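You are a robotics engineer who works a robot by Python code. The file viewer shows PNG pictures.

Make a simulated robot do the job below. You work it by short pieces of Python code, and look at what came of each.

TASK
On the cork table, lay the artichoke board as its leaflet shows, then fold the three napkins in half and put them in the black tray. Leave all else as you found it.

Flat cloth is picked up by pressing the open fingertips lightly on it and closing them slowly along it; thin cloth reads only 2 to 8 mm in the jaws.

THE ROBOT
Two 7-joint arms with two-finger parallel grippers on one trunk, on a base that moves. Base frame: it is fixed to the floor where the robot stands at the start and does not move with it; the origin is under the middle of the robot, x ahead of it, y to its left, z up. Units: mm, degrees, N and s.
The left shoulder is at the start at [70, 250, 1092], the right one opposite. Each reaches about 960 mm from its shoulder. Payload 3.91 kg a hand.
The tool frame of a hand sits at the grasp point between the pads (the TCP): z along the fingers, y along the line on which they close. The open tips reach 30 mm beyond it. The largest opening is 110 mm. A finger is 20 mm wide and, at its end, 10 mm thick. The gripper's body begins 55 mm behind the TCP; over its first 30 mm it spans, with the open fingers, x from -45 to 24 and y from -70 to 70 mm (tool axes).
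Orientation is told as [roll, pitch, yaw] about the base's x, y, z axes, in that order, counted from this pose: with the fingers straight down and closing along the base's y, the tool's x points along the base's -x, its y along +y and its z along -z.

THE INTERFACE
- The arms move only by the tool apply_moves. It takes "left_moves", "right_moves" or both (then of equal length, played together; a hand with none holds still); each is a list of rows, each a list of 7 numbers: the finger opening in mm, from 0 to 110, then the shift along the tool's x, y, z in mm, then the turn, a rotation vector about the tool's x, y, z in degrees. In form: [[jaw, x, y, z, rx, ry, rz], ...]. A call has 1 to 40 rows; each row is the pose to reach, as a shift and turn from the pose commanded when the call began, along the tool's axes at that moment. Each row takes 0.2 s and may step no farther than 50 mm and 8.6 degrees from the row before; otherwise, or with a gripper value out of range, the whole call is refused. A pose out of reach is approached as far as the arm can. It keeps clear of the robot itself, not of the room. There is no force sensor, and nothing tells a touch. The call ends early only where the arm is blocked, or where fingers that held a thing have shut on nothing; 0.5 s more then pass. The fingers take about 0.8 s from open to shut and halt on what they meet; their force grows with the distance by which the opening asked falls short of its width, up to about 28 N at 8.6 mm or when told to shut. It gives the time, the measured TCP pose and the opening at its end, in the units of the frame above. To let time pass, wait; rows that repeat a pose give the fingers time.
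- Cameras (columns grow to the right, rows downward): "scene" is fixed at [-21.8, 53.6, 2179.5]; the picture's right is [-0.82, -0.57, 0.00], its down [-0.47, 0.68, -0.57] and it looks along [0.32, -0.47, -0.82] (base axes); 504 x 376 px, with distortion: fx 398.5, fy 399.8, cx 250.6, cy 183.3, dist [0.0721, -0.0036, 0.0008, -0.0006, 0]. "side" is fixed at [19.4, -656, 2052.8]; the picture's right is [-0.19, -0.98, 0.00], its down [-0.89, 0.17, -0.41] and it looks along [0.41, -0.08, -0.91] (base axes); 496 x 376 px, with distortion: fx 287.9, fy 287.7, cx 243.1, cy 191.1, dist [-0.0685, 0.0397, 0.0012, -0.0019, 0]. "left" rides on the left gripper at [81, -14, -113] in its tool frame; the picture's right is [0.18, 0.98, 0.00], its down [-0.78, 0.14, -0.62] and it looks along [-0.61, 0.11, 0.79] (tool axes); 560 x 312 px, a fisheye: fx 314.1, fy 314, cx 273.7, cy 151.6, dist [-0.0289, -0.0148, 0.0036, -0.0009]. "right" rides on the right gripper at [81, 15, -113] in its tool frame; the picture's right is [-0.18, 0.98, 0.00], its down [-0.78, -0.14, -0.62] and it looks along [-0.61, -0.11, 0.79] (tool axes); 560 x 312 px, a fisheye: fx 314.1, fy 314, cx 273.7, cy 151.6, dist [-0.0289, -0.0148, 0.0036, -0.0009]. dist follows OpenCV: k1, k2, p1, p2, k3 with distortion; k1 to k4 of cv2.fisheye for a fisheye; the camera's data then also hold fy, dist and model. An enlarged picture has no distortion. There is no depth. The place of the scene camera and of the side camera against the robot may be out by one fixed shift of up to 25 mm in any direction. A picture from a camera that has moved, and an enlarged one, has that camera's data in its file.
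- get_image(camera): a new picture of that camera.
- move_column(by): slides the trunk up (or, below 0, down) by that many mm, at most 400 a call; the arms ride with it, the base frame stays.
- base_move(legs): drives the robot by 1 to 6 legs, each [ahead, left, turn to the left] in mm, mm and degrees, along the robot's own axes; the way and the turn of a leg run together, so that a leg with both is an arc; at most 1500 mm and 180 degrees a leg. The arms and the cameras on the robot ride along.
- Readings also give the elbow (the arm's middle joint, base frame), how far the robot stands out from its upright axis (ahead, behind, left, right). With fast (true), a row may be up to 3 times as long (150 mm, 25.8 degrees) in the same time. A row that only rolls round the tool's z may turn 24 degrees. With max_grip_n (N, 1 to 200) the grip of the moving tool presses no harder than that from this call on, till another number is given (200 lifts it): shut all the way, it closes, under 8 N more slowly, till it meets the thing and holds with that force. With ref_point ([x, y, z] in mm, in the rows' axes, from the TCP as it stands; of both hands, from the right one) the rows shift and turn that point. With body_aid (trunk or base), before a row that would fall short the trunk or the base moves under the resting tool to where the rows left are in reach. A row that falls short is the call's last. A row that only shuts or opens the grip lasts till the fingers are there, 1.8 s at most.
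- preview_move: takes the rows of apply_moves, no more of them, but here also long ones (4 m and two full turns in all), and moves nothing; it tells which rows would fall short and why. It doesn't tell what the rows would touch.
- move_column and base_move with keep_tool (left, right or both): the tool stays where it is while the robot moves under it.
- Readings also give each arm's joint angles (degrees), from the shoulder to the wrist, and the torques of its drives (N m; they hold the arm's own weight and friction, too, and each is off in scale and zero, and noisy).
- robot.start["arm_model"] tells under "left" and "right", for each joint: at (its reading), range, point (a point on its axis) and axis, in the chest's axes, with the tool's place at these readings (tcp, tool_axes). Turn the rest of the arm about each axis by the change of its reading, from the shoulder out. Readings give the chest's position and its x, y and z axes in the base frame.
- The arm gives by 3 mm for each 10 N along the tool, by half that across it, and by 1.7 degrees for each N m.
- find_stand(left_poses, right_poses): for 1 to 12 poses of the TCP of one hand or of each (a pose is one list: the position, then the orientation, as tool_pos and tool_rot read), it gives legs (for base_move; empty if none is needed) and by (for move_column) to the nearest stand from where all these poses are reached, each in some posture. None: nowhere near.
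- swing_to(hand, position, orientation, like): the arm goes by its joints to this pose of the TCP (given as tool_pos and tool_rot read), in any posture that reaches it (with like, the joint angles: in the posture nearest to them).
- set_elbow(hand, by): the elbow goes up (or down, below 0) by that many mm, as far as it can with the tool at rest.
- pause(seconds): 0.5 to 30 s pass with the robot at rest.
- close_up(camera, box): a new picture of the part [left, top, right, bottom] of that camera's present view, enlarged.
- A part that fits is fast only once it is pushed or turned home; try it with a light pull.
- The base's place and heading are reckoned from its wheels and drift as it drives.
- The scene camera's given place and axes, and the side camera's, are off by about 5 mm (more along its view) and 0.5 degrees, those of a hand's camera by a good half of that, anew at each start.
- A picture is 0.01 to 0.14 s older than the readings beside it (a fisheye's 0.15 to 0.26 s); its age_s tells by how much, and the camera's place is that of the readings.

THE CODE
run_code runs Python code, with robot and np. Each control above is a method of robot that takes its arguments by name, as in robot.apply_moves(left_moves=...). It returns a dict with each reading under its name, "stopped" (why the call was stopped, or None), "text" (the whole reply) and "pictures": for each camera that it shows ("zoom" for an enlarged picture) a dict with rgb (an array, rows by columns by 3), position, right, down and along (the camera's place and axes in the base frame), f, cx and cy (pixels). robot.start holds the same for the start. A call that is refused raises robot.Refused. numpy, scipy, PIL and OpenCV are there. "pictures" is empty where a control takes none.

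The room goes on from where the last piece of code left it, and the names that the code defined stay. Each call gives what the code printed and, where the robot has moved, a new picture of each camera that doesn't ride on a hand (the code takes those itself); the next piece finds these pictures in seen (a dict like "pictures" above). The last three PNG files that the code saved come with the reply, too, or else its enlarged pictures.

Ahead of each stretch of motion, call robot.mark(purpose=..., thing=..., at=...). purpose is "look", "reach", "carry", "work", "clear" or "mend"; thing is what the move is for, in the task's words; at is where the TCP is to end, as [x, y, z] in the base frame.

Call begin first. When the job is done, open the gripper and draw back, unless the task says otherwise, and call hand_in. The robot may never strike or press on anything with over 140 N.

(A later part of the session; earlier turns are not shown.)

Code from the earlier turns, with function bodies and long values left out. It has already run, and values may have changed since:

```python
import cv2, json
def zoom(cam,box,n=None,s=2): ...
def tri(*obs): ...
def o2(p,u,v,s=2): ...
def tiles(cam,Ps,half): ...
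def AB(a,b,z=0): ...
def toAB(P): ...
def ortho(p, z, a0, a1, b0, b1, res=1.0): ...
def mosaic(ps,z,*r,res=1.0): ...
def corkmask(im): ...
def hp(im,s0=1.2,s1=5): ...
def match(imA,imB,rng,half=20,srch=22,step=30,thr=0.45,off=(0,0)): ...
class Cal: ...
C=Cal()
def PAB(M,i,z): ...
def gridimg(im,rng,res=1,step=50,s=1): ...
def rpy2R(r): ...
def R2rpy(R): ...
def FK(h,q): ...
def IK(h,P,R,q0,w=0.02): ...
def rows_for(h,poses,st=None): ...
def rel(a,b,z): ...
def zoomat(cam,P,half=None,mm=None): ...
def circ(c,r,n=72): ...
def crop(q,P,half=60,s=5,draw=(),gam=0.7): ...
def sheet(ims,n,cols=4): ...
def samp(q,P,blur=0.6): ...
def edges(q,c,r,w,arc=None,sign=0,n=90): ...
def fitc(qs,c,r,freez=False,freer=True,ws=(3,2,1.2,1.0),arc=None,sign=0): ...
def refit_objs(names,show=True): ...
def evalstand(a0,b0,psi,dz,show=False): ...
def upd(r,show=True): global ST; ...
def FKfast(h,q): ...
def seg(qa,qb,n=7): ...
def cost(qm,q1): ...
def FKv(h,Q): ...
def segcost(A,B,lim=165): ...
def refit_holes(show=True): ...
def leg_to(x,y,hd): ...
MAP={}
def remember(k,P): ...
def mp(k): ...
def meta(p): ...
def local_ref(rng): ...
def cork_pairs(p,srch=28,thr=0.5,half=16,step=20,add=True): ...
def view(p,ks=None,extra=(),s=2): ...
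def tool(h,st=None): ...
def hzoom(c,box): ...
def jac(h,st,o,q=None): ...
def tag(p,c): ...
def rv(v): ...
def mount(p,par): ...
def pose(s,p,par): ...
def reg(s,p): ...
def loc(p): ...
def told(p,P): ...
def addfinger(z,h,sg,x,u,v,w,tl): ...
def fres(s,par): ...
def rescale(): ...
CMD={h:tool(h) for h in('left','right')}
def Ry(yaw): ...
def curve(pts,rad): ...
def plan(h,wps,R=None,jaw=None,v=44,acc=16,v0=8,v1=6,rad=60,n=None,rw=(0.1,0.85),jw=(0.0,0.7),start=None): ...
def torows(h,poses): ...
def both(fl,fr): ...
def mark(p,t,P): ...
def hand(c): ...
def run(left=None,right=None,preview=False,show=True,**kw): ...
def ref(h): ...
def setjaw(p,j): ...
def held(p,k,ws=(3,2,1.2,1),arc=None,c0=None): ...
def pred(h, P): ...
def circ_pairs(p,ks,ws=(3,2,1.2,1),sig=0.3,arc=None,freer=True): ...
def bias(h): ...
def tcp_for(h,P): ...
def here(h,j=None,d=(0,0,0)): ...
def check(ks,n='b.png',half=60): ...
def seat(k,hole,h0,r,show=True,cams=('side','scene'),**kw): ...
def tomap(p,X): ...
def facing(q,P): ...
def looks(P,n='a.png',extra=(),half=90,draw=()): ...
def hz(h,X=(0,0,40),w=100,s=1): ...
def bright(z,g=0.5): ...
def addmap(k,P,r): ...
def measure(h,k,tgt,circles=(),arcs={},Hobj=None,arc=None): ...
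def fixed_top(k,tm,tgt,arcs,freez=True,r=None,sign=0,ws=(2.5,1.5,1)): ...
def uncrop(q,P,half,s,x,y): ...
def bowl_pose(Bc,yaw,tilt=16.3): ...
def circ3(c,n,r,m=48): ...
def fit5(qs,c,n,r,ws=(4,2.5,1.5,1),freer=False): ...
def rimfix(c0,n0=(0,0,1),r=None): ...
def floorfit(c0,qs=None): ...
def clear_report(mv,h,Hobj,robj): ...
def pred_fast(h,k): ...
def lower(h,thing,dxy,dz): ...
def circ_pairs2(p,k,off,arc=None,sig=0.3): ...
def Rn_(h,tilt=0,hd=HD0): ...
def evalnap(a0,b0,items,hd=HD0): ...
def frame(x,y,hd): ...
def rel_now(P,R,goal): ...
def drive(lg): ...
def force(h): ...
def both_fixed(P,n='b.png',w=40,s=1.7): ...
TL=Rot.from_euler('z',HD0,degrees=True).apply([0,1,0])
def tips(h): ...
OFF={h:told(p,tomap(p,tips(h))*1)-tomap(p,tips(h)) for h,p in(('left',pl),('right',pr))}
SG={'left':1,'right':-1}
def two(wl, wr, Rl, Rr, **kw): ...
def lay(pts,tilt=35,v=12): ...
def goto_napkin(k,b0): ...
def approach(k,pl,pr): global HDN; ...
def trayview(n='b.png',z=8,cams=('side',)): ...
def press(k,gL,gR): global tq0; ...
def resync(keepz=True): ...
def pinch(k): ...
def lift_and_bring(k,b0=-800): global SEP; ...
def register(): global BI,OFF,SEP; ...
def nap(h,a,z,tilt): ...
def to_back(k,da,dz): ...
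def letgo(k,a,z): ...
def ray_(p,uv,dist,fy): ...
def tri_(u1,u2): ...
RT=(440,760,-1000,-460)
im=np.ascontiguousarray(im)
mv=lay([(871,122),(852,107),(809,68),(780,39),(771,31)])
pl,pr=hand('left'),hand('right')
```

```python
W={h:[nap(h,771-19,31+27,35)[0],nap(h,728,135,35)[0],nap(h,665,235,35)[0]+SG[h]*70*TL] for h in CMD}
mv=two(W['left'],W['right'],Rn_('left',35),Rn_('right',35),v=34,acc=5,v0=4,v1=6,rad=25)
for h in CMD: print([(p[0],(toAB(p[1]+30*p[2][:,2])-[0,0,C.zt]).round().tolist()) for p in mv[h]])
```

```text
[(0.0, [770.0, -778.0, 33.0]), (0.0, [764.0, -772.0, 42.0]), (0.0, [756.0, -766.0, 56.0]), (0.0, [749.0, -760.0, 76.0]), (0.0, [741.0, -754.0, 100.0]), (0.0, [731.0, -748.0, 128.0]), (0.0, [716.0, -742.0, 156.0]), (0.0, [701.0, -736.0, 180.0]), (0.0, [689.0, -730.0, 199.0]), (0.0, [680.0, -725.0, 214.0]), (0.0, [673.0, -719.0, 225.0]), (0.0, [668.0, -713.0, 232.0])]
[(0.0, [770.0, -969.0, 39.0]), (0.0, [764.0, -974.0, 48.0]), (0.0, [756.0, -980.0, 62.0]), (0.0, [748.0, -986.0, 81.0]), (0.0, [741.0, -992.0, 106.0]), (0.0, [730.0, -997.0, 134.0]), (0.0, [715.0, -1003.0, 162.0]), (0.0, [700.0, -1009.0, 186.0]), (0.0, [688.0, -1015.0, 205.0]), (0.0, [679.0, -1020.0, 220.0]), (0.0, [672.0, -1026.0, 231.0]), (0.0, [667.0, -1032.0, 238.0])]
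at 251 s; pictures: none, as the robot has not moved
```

```python
mark('clear','teal napkin',W['right'][-1])
run(left=[here('left',16)],right=[here('right',16)])
kw=dict(jaw=70,v=36,acc=5,v0=4,v1=6,rad=25,jw=(0.45,1.0))
mv=both(lambda n:plan('left',W['left'],Rn_('left',35),n=n,**kw),lambda n:plan('right',W['right'],Rn_('right',35),n=n,**kw))
for h in CMD: print([(round(p[0]),(toAB(p[1]+30*p[2][:,2])-[0,0,C.zt]).round().tolist()) for p in mv[h]])
assert run(**mv,preview=True);run(**mv)
```

```text
left rows 1 at [ 648.7 -872.3  852.5] [ 35.   -0.2 -97.9] err [-2.1  0.9  0.3] cmd-meas [ 2.1 -0.9 -0.3] w 15.8 [  86   16 -115   97   44  -65   10]
right rows 1 at [  628.1 -1050.2   859.1] [-35.   -0.1  82.5] err [0.  0.8 1. ] cmd-meas [-0.  -0.8 -1. ] w 15.8 [ 68  41 -92 106  35 -69 -12]
[(16, [770.0, -784.0, 33.0]), (16, [764.0, -783.0, 42.0]), (16, [757.0, -783.0, 55.0]), (16, [749.0, -783.0, 72.0]), (16, [742.0, -783.0, 95.0]), (17, [733.0, -782.0, 122.0]), (25, [720.0, -771.0, 149.0]), (32, [706.0, -756.0, 171.0]), (40, [695.0, -743.0, 190.0]), (47, [685.0, -732.0, 205.0]), (55, [677.0, -723.0, 217.0]), (62, [672.0, -717.0, 226.0]), (70, [668.0, -713.0, 232.0])]
[(16, [770.0, -963.0, 39.0]), (16, [764.0, -963.0, 48.0]), (16, [757.0, -963.0, 60.0]), (16, [749.0, -963.0, 78.0]), (16, [742.0, -963.0, 101.0]), (17, [733.0, -964.0, 128.0]), (25, [720.0, -974.0, 155.0]), (32, [706.0, -990.0, 177.0]), (40, [694.0, -1003.0, 196.0]), (47, [684.0, -1013.0, 211.0]), (55, [677.0, -1022.0, 223.0]), (62, [671.0, -1028.0, 232.0]), (70, [667.0, -1032.0, 238.0])]
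preview 13 every row is in reach
left rows 13 at [ 553.4 -788.8 1056.1] [ 35.1  -0.3 -97.8] err [-1.8  0.8 -0.1] cmd-meas [ 1.8 -0.8  0.1] w 69.4 [ 106   32 -106  128   61  -80   10]
right rows 13 at [  513.4 -1105.3  1063.2] [-35.   -0.1  82.5] err [-0.2  0.9  1.1] cmd-meas [ 0.2 -0.9 -1.1] w 69.4 [ 84  60 -81 133  57 -85 -16]
at 255 s; pictures: scene, side
```

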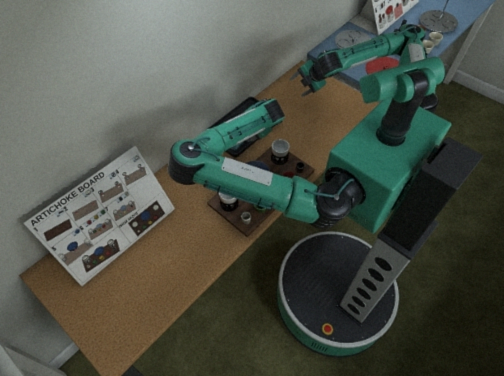

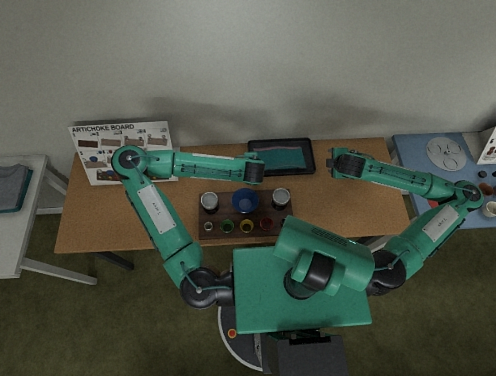

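```python
pl,pr=hand('left'),hand('right')
sheet([view(pl,[]),view(pr,[])],'a.png',1)
trayview(cams=('side',))
zoom('side',[190,130,330,248],'c.png',2.4)
```

```text
at 255 s; pictures: a.png, b.png, c.png
```

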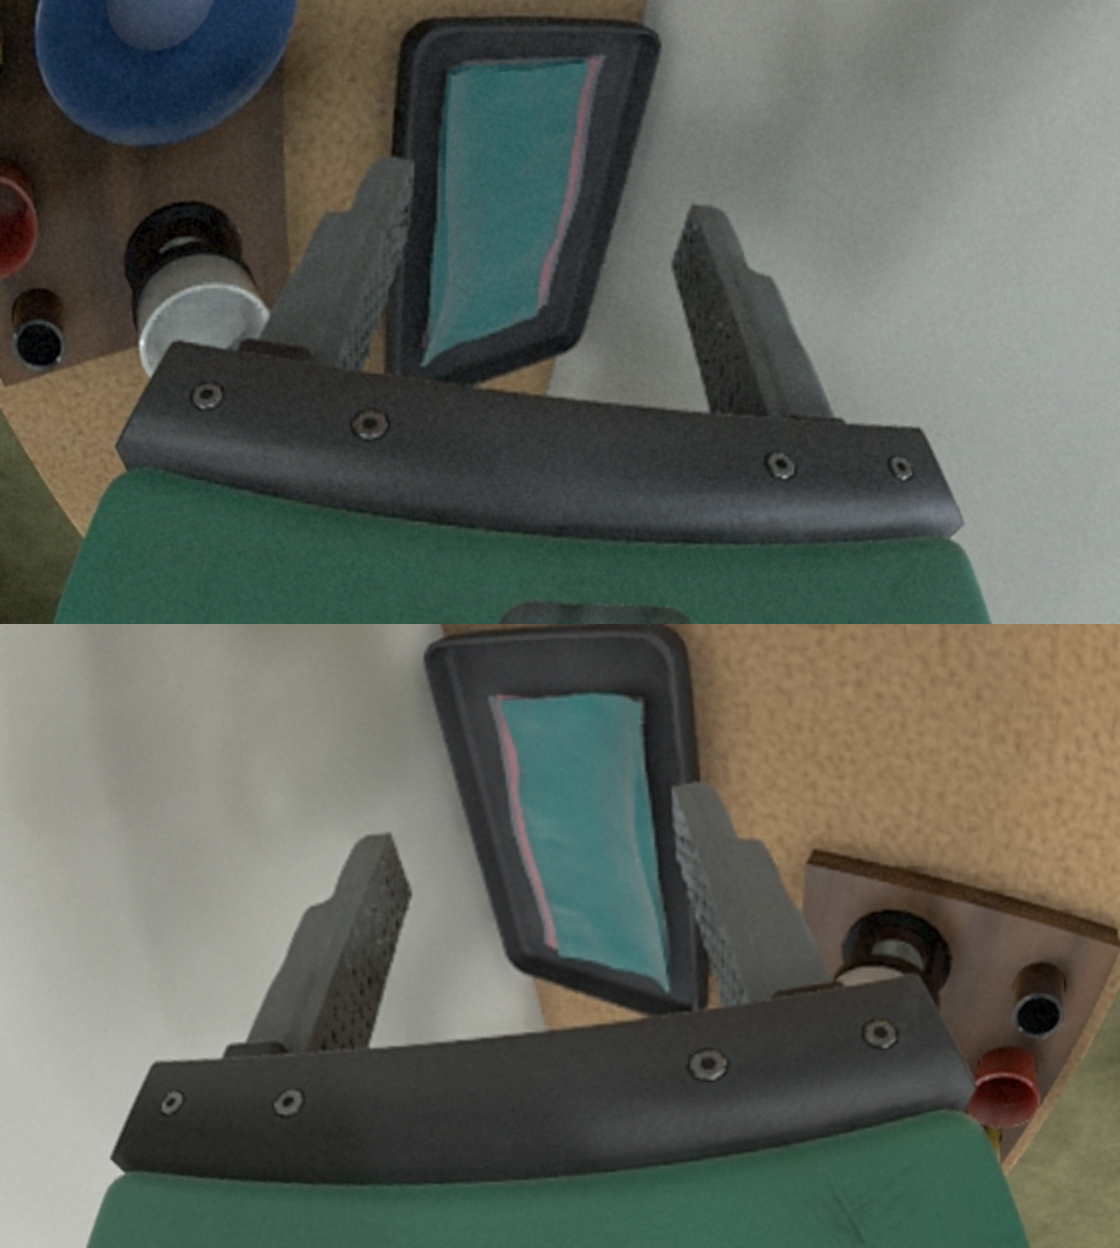

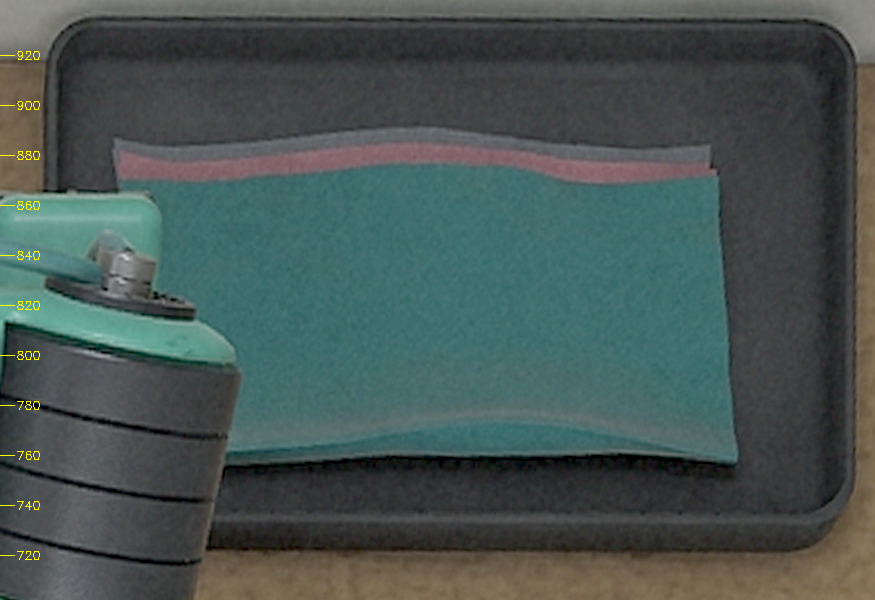

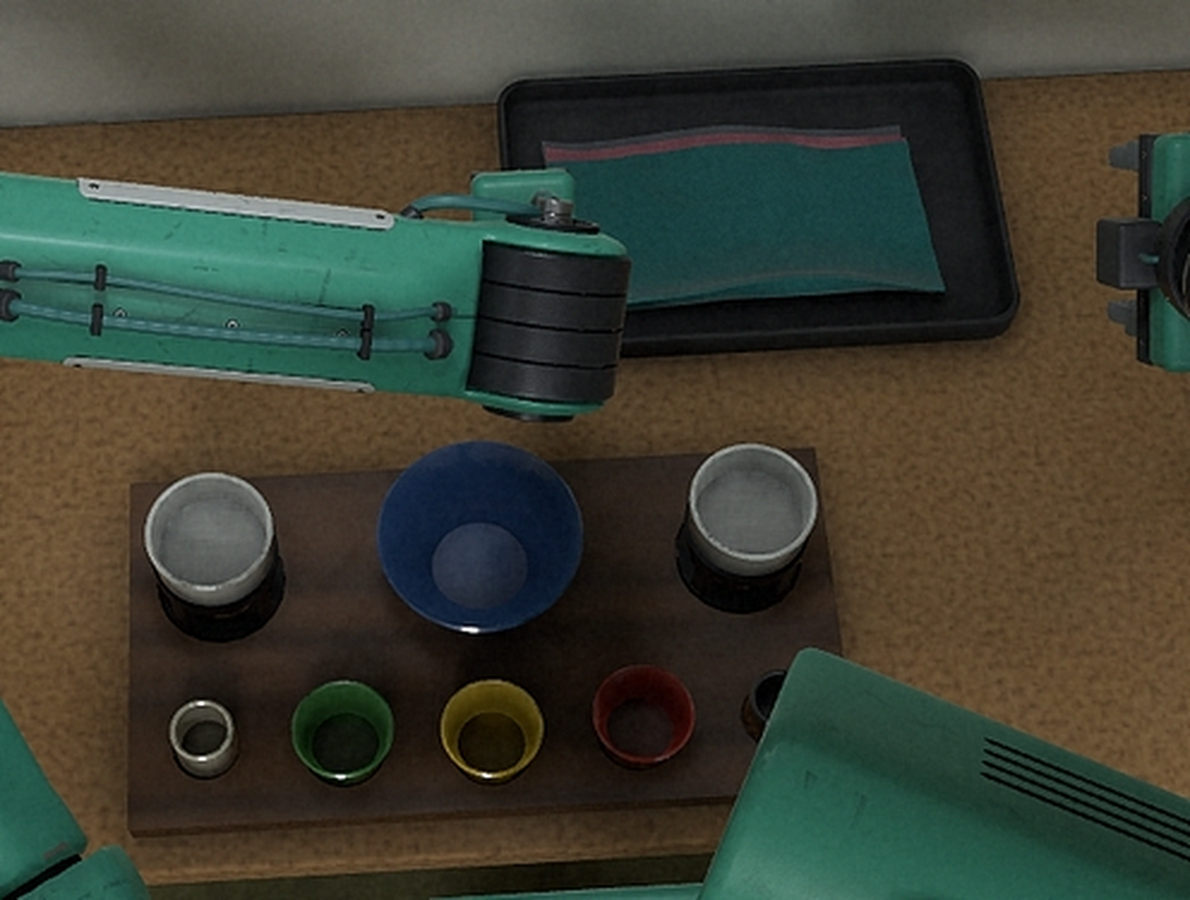

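```python
from PIL import Image
z1=robot.close_up(camera='left',box=[180,10,340,200])['pictures']['zoom']
z2=robot.close_up(camera='right',box=[205,10,365,200])['pictures']['zoom']
ims=[cv2.resize(np.ascontiguousarray(z['rgb']),None,fx=2.4,fy=2.4,interpolation=cv2.INTER_CUBIC) for z in(z1,z2)]
ims=[(255*(i/255.)**0.75).astype('uint8') for i in ims]
sheet(ims,'a.png',2)
cur={c:robot.get_image(camera=c)['pictures'][c]['rgb'] for c in('side','scene')}
ims=[]
for c in('side','scene'):
    for im in(robot.start['pictures'][c]['rgb'],cur[c]): ims.append(cv2.resize(np.ascontiguousarray(im[:,:496]),None,fx=1.7,fy=1.7,interpolation=cv2.INTER_CUBIC))
sheet(ims,'b.png',2)
zoom('scene',[15,135,185,295],'c.png',2.6)
```

```text
at 255 s; pictures: b.png, c.png
```

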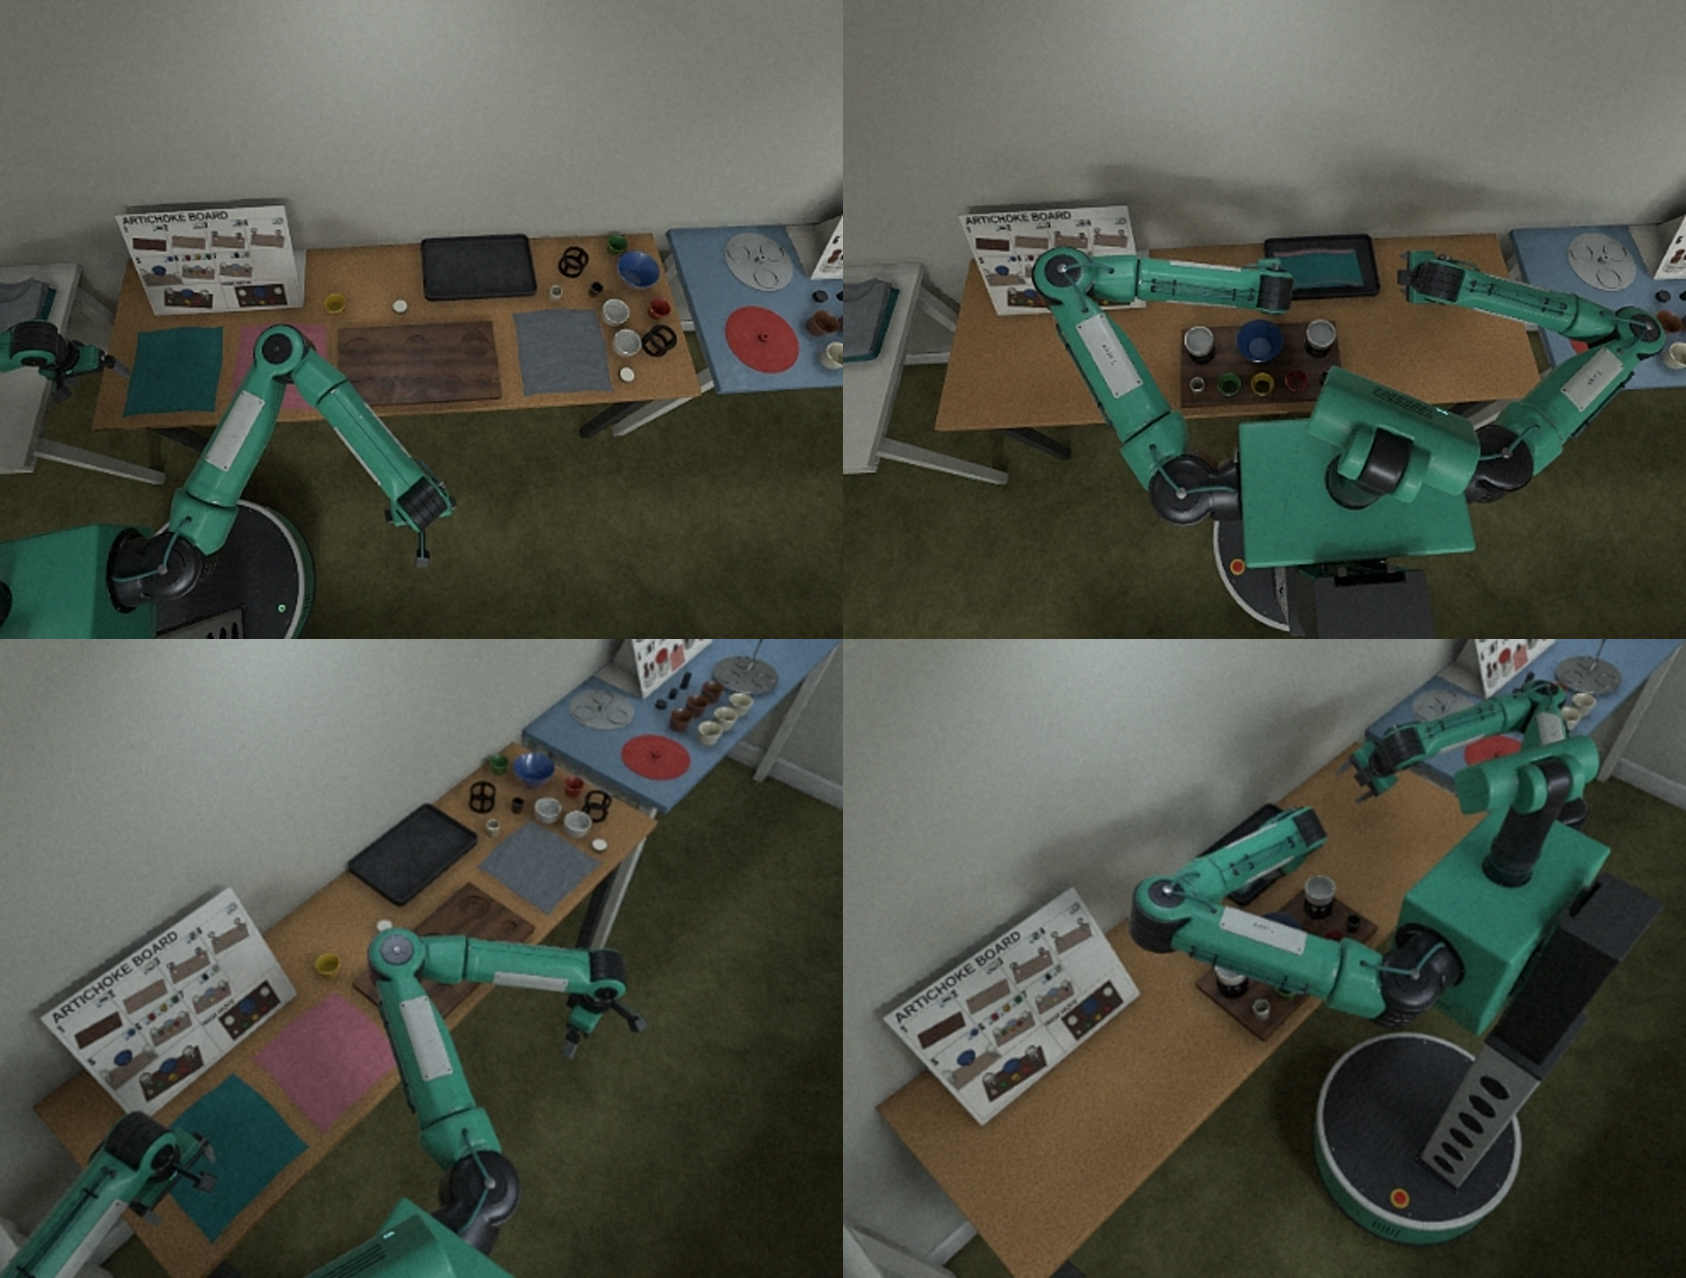

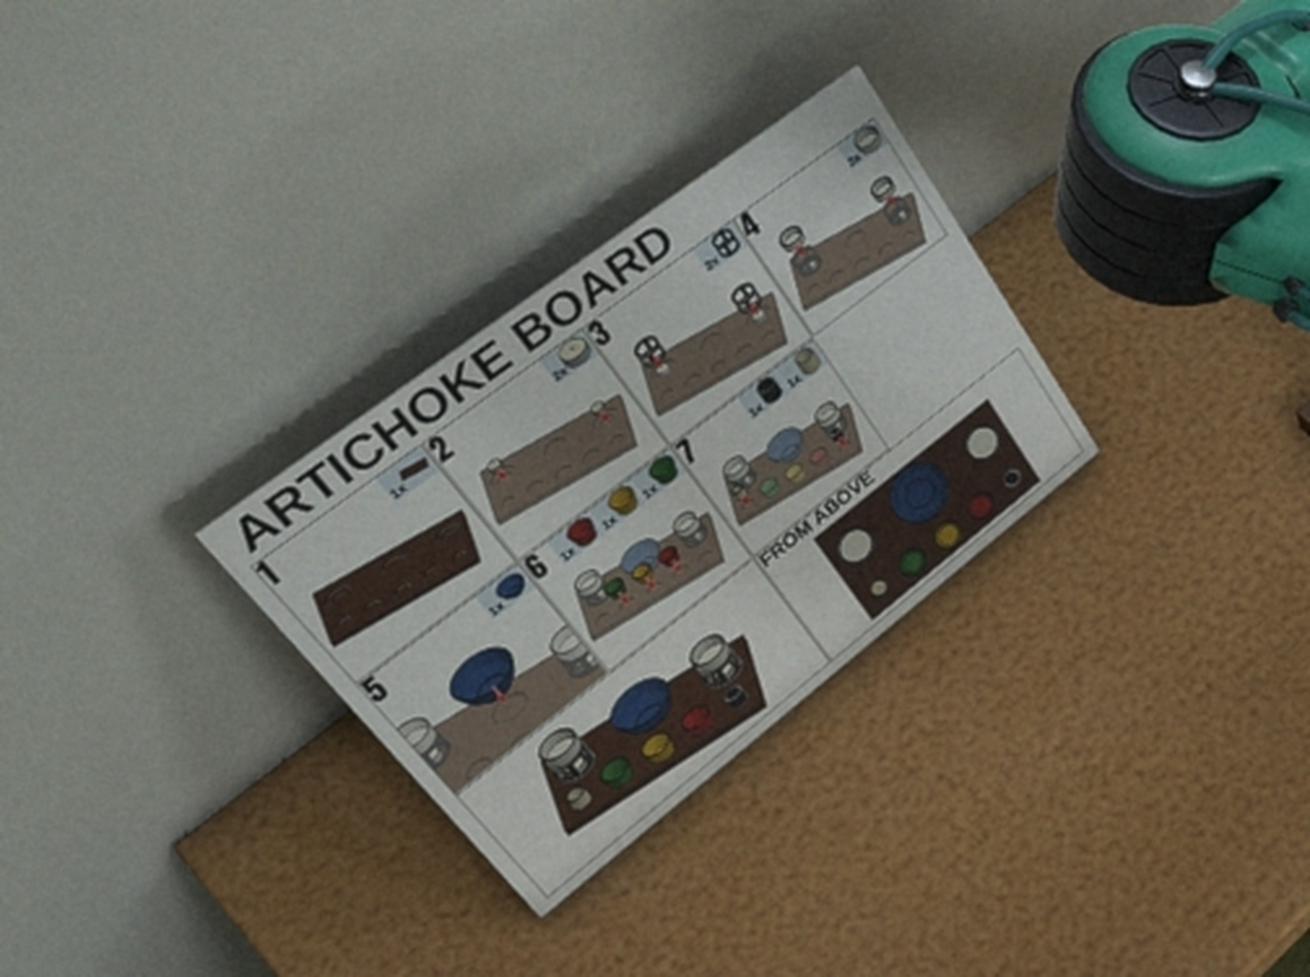

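```python
ims=[cv2.resize(np.ascontiguousarray(z['rgb']),None,fx=1.8,fy=1.8,interpolation=cv2.INTER_CUBIC) for z in(z1,z2)]
ims=[(255*(i/255.)**0.75).astype('uint8') for i in ims]
print([i.shape for i in ims])
sheet(ims,'d.png',2)
```

```text
[(1008, 1008, 3), (1008, 1008, 3)]
at 255 s; pictures: none, as the robot has not moved
```

```python
im=np.hstack([cv2.resize(i,(800,800),interpolation=cv2.INTER_AREA) for i in ims])
Image.fromarray(im).save('d2.png')
import os;print(os.getcwd(),os.path.exists('d.png'),os.path.getsize('d.png') if os.path.exists('d.png') else None)
```

```text
/workdir/runs/start0 True 1998126
at 255 s; pictures: d2.png
```

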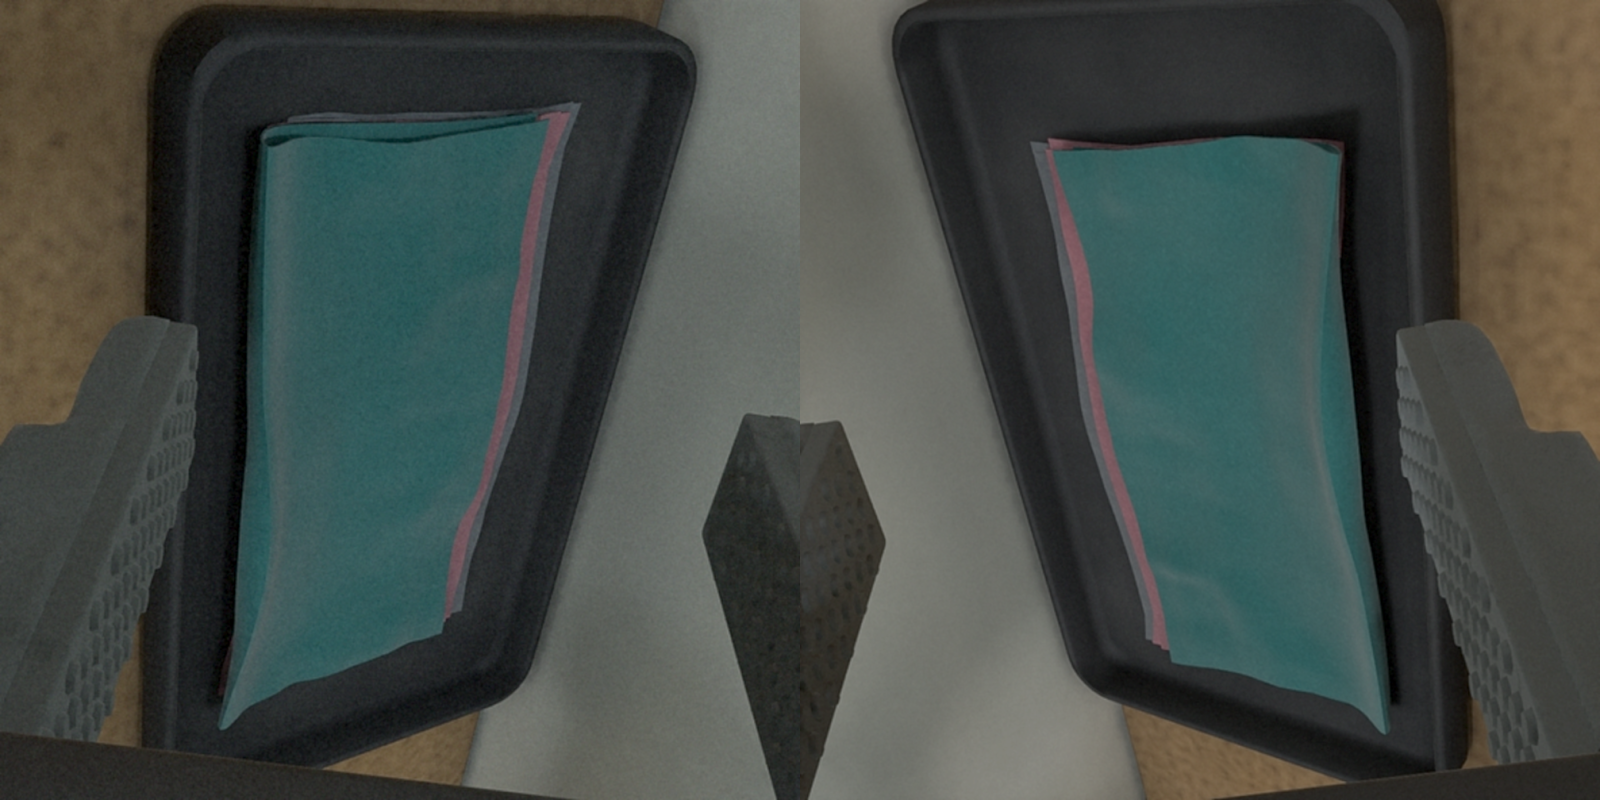

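```python
def zr(z,u,v):
    s=z['rgb'].shape[1]/800.;u=(u+0.5)*s-0.5;v=(v+0.5)*s-0.5
    d=(u-z['cx'])/z['f']*np.array(z['right'])+(v-z['cy'])/z['f']*np.array(z['down'])+np.array(z['along']);return np.array(z['position'],float),d/np.linalg.norm(d)
def t2(a,b):
    o1,d1=zr(z1,*a);o2,d2=zr(z2,b[0]-800,b[1]);o1=o1-OFF['left'];o2=o2-OFF['right']
    t=np.linalg.lstsq(np.c_[d1,-d2],o2-o1,rcond=None)[0];A,B=o1+t[0]*d1,o2+t[1]*d2
    return (toAB((A+B)/2)-[0,0,C.zt]).round(1),round(float(np.linalg.norm(A-B)),1)
for n,a,b in(('teal fold L',(263,135),(1386,733)),('teal fold R',(222,728),(1339,150)),('teal free L',(548,121),(1172,662)),('teal free R',(442,632),(1055,151)),('grey free L',(580,103),(1147,638)),('grey free R',(461,610),(1031,142))):
    print(n,t2(a,b))
```

```text
teal fold L (array([ 753.5, -749.5,   23.9]), 3.5)
teal fold R (array([ 752.2, -994.2,   25.2]), 1.5)
teal free L (array([ 865. , -749.5,   21.7]), 4.2)
teal free R (array([ 870.2, -987.9,   17.2]), 2.8)
grey free L (array([ 888.4, -747.7,   10.3]), 3.9)
grey free R (array([ 888.5, -987.5,    8. ]), 4.1)
at 255 s; pictures: none, as the robot has not moved
```

Request:
hand_in()

```text
Handed in.
```

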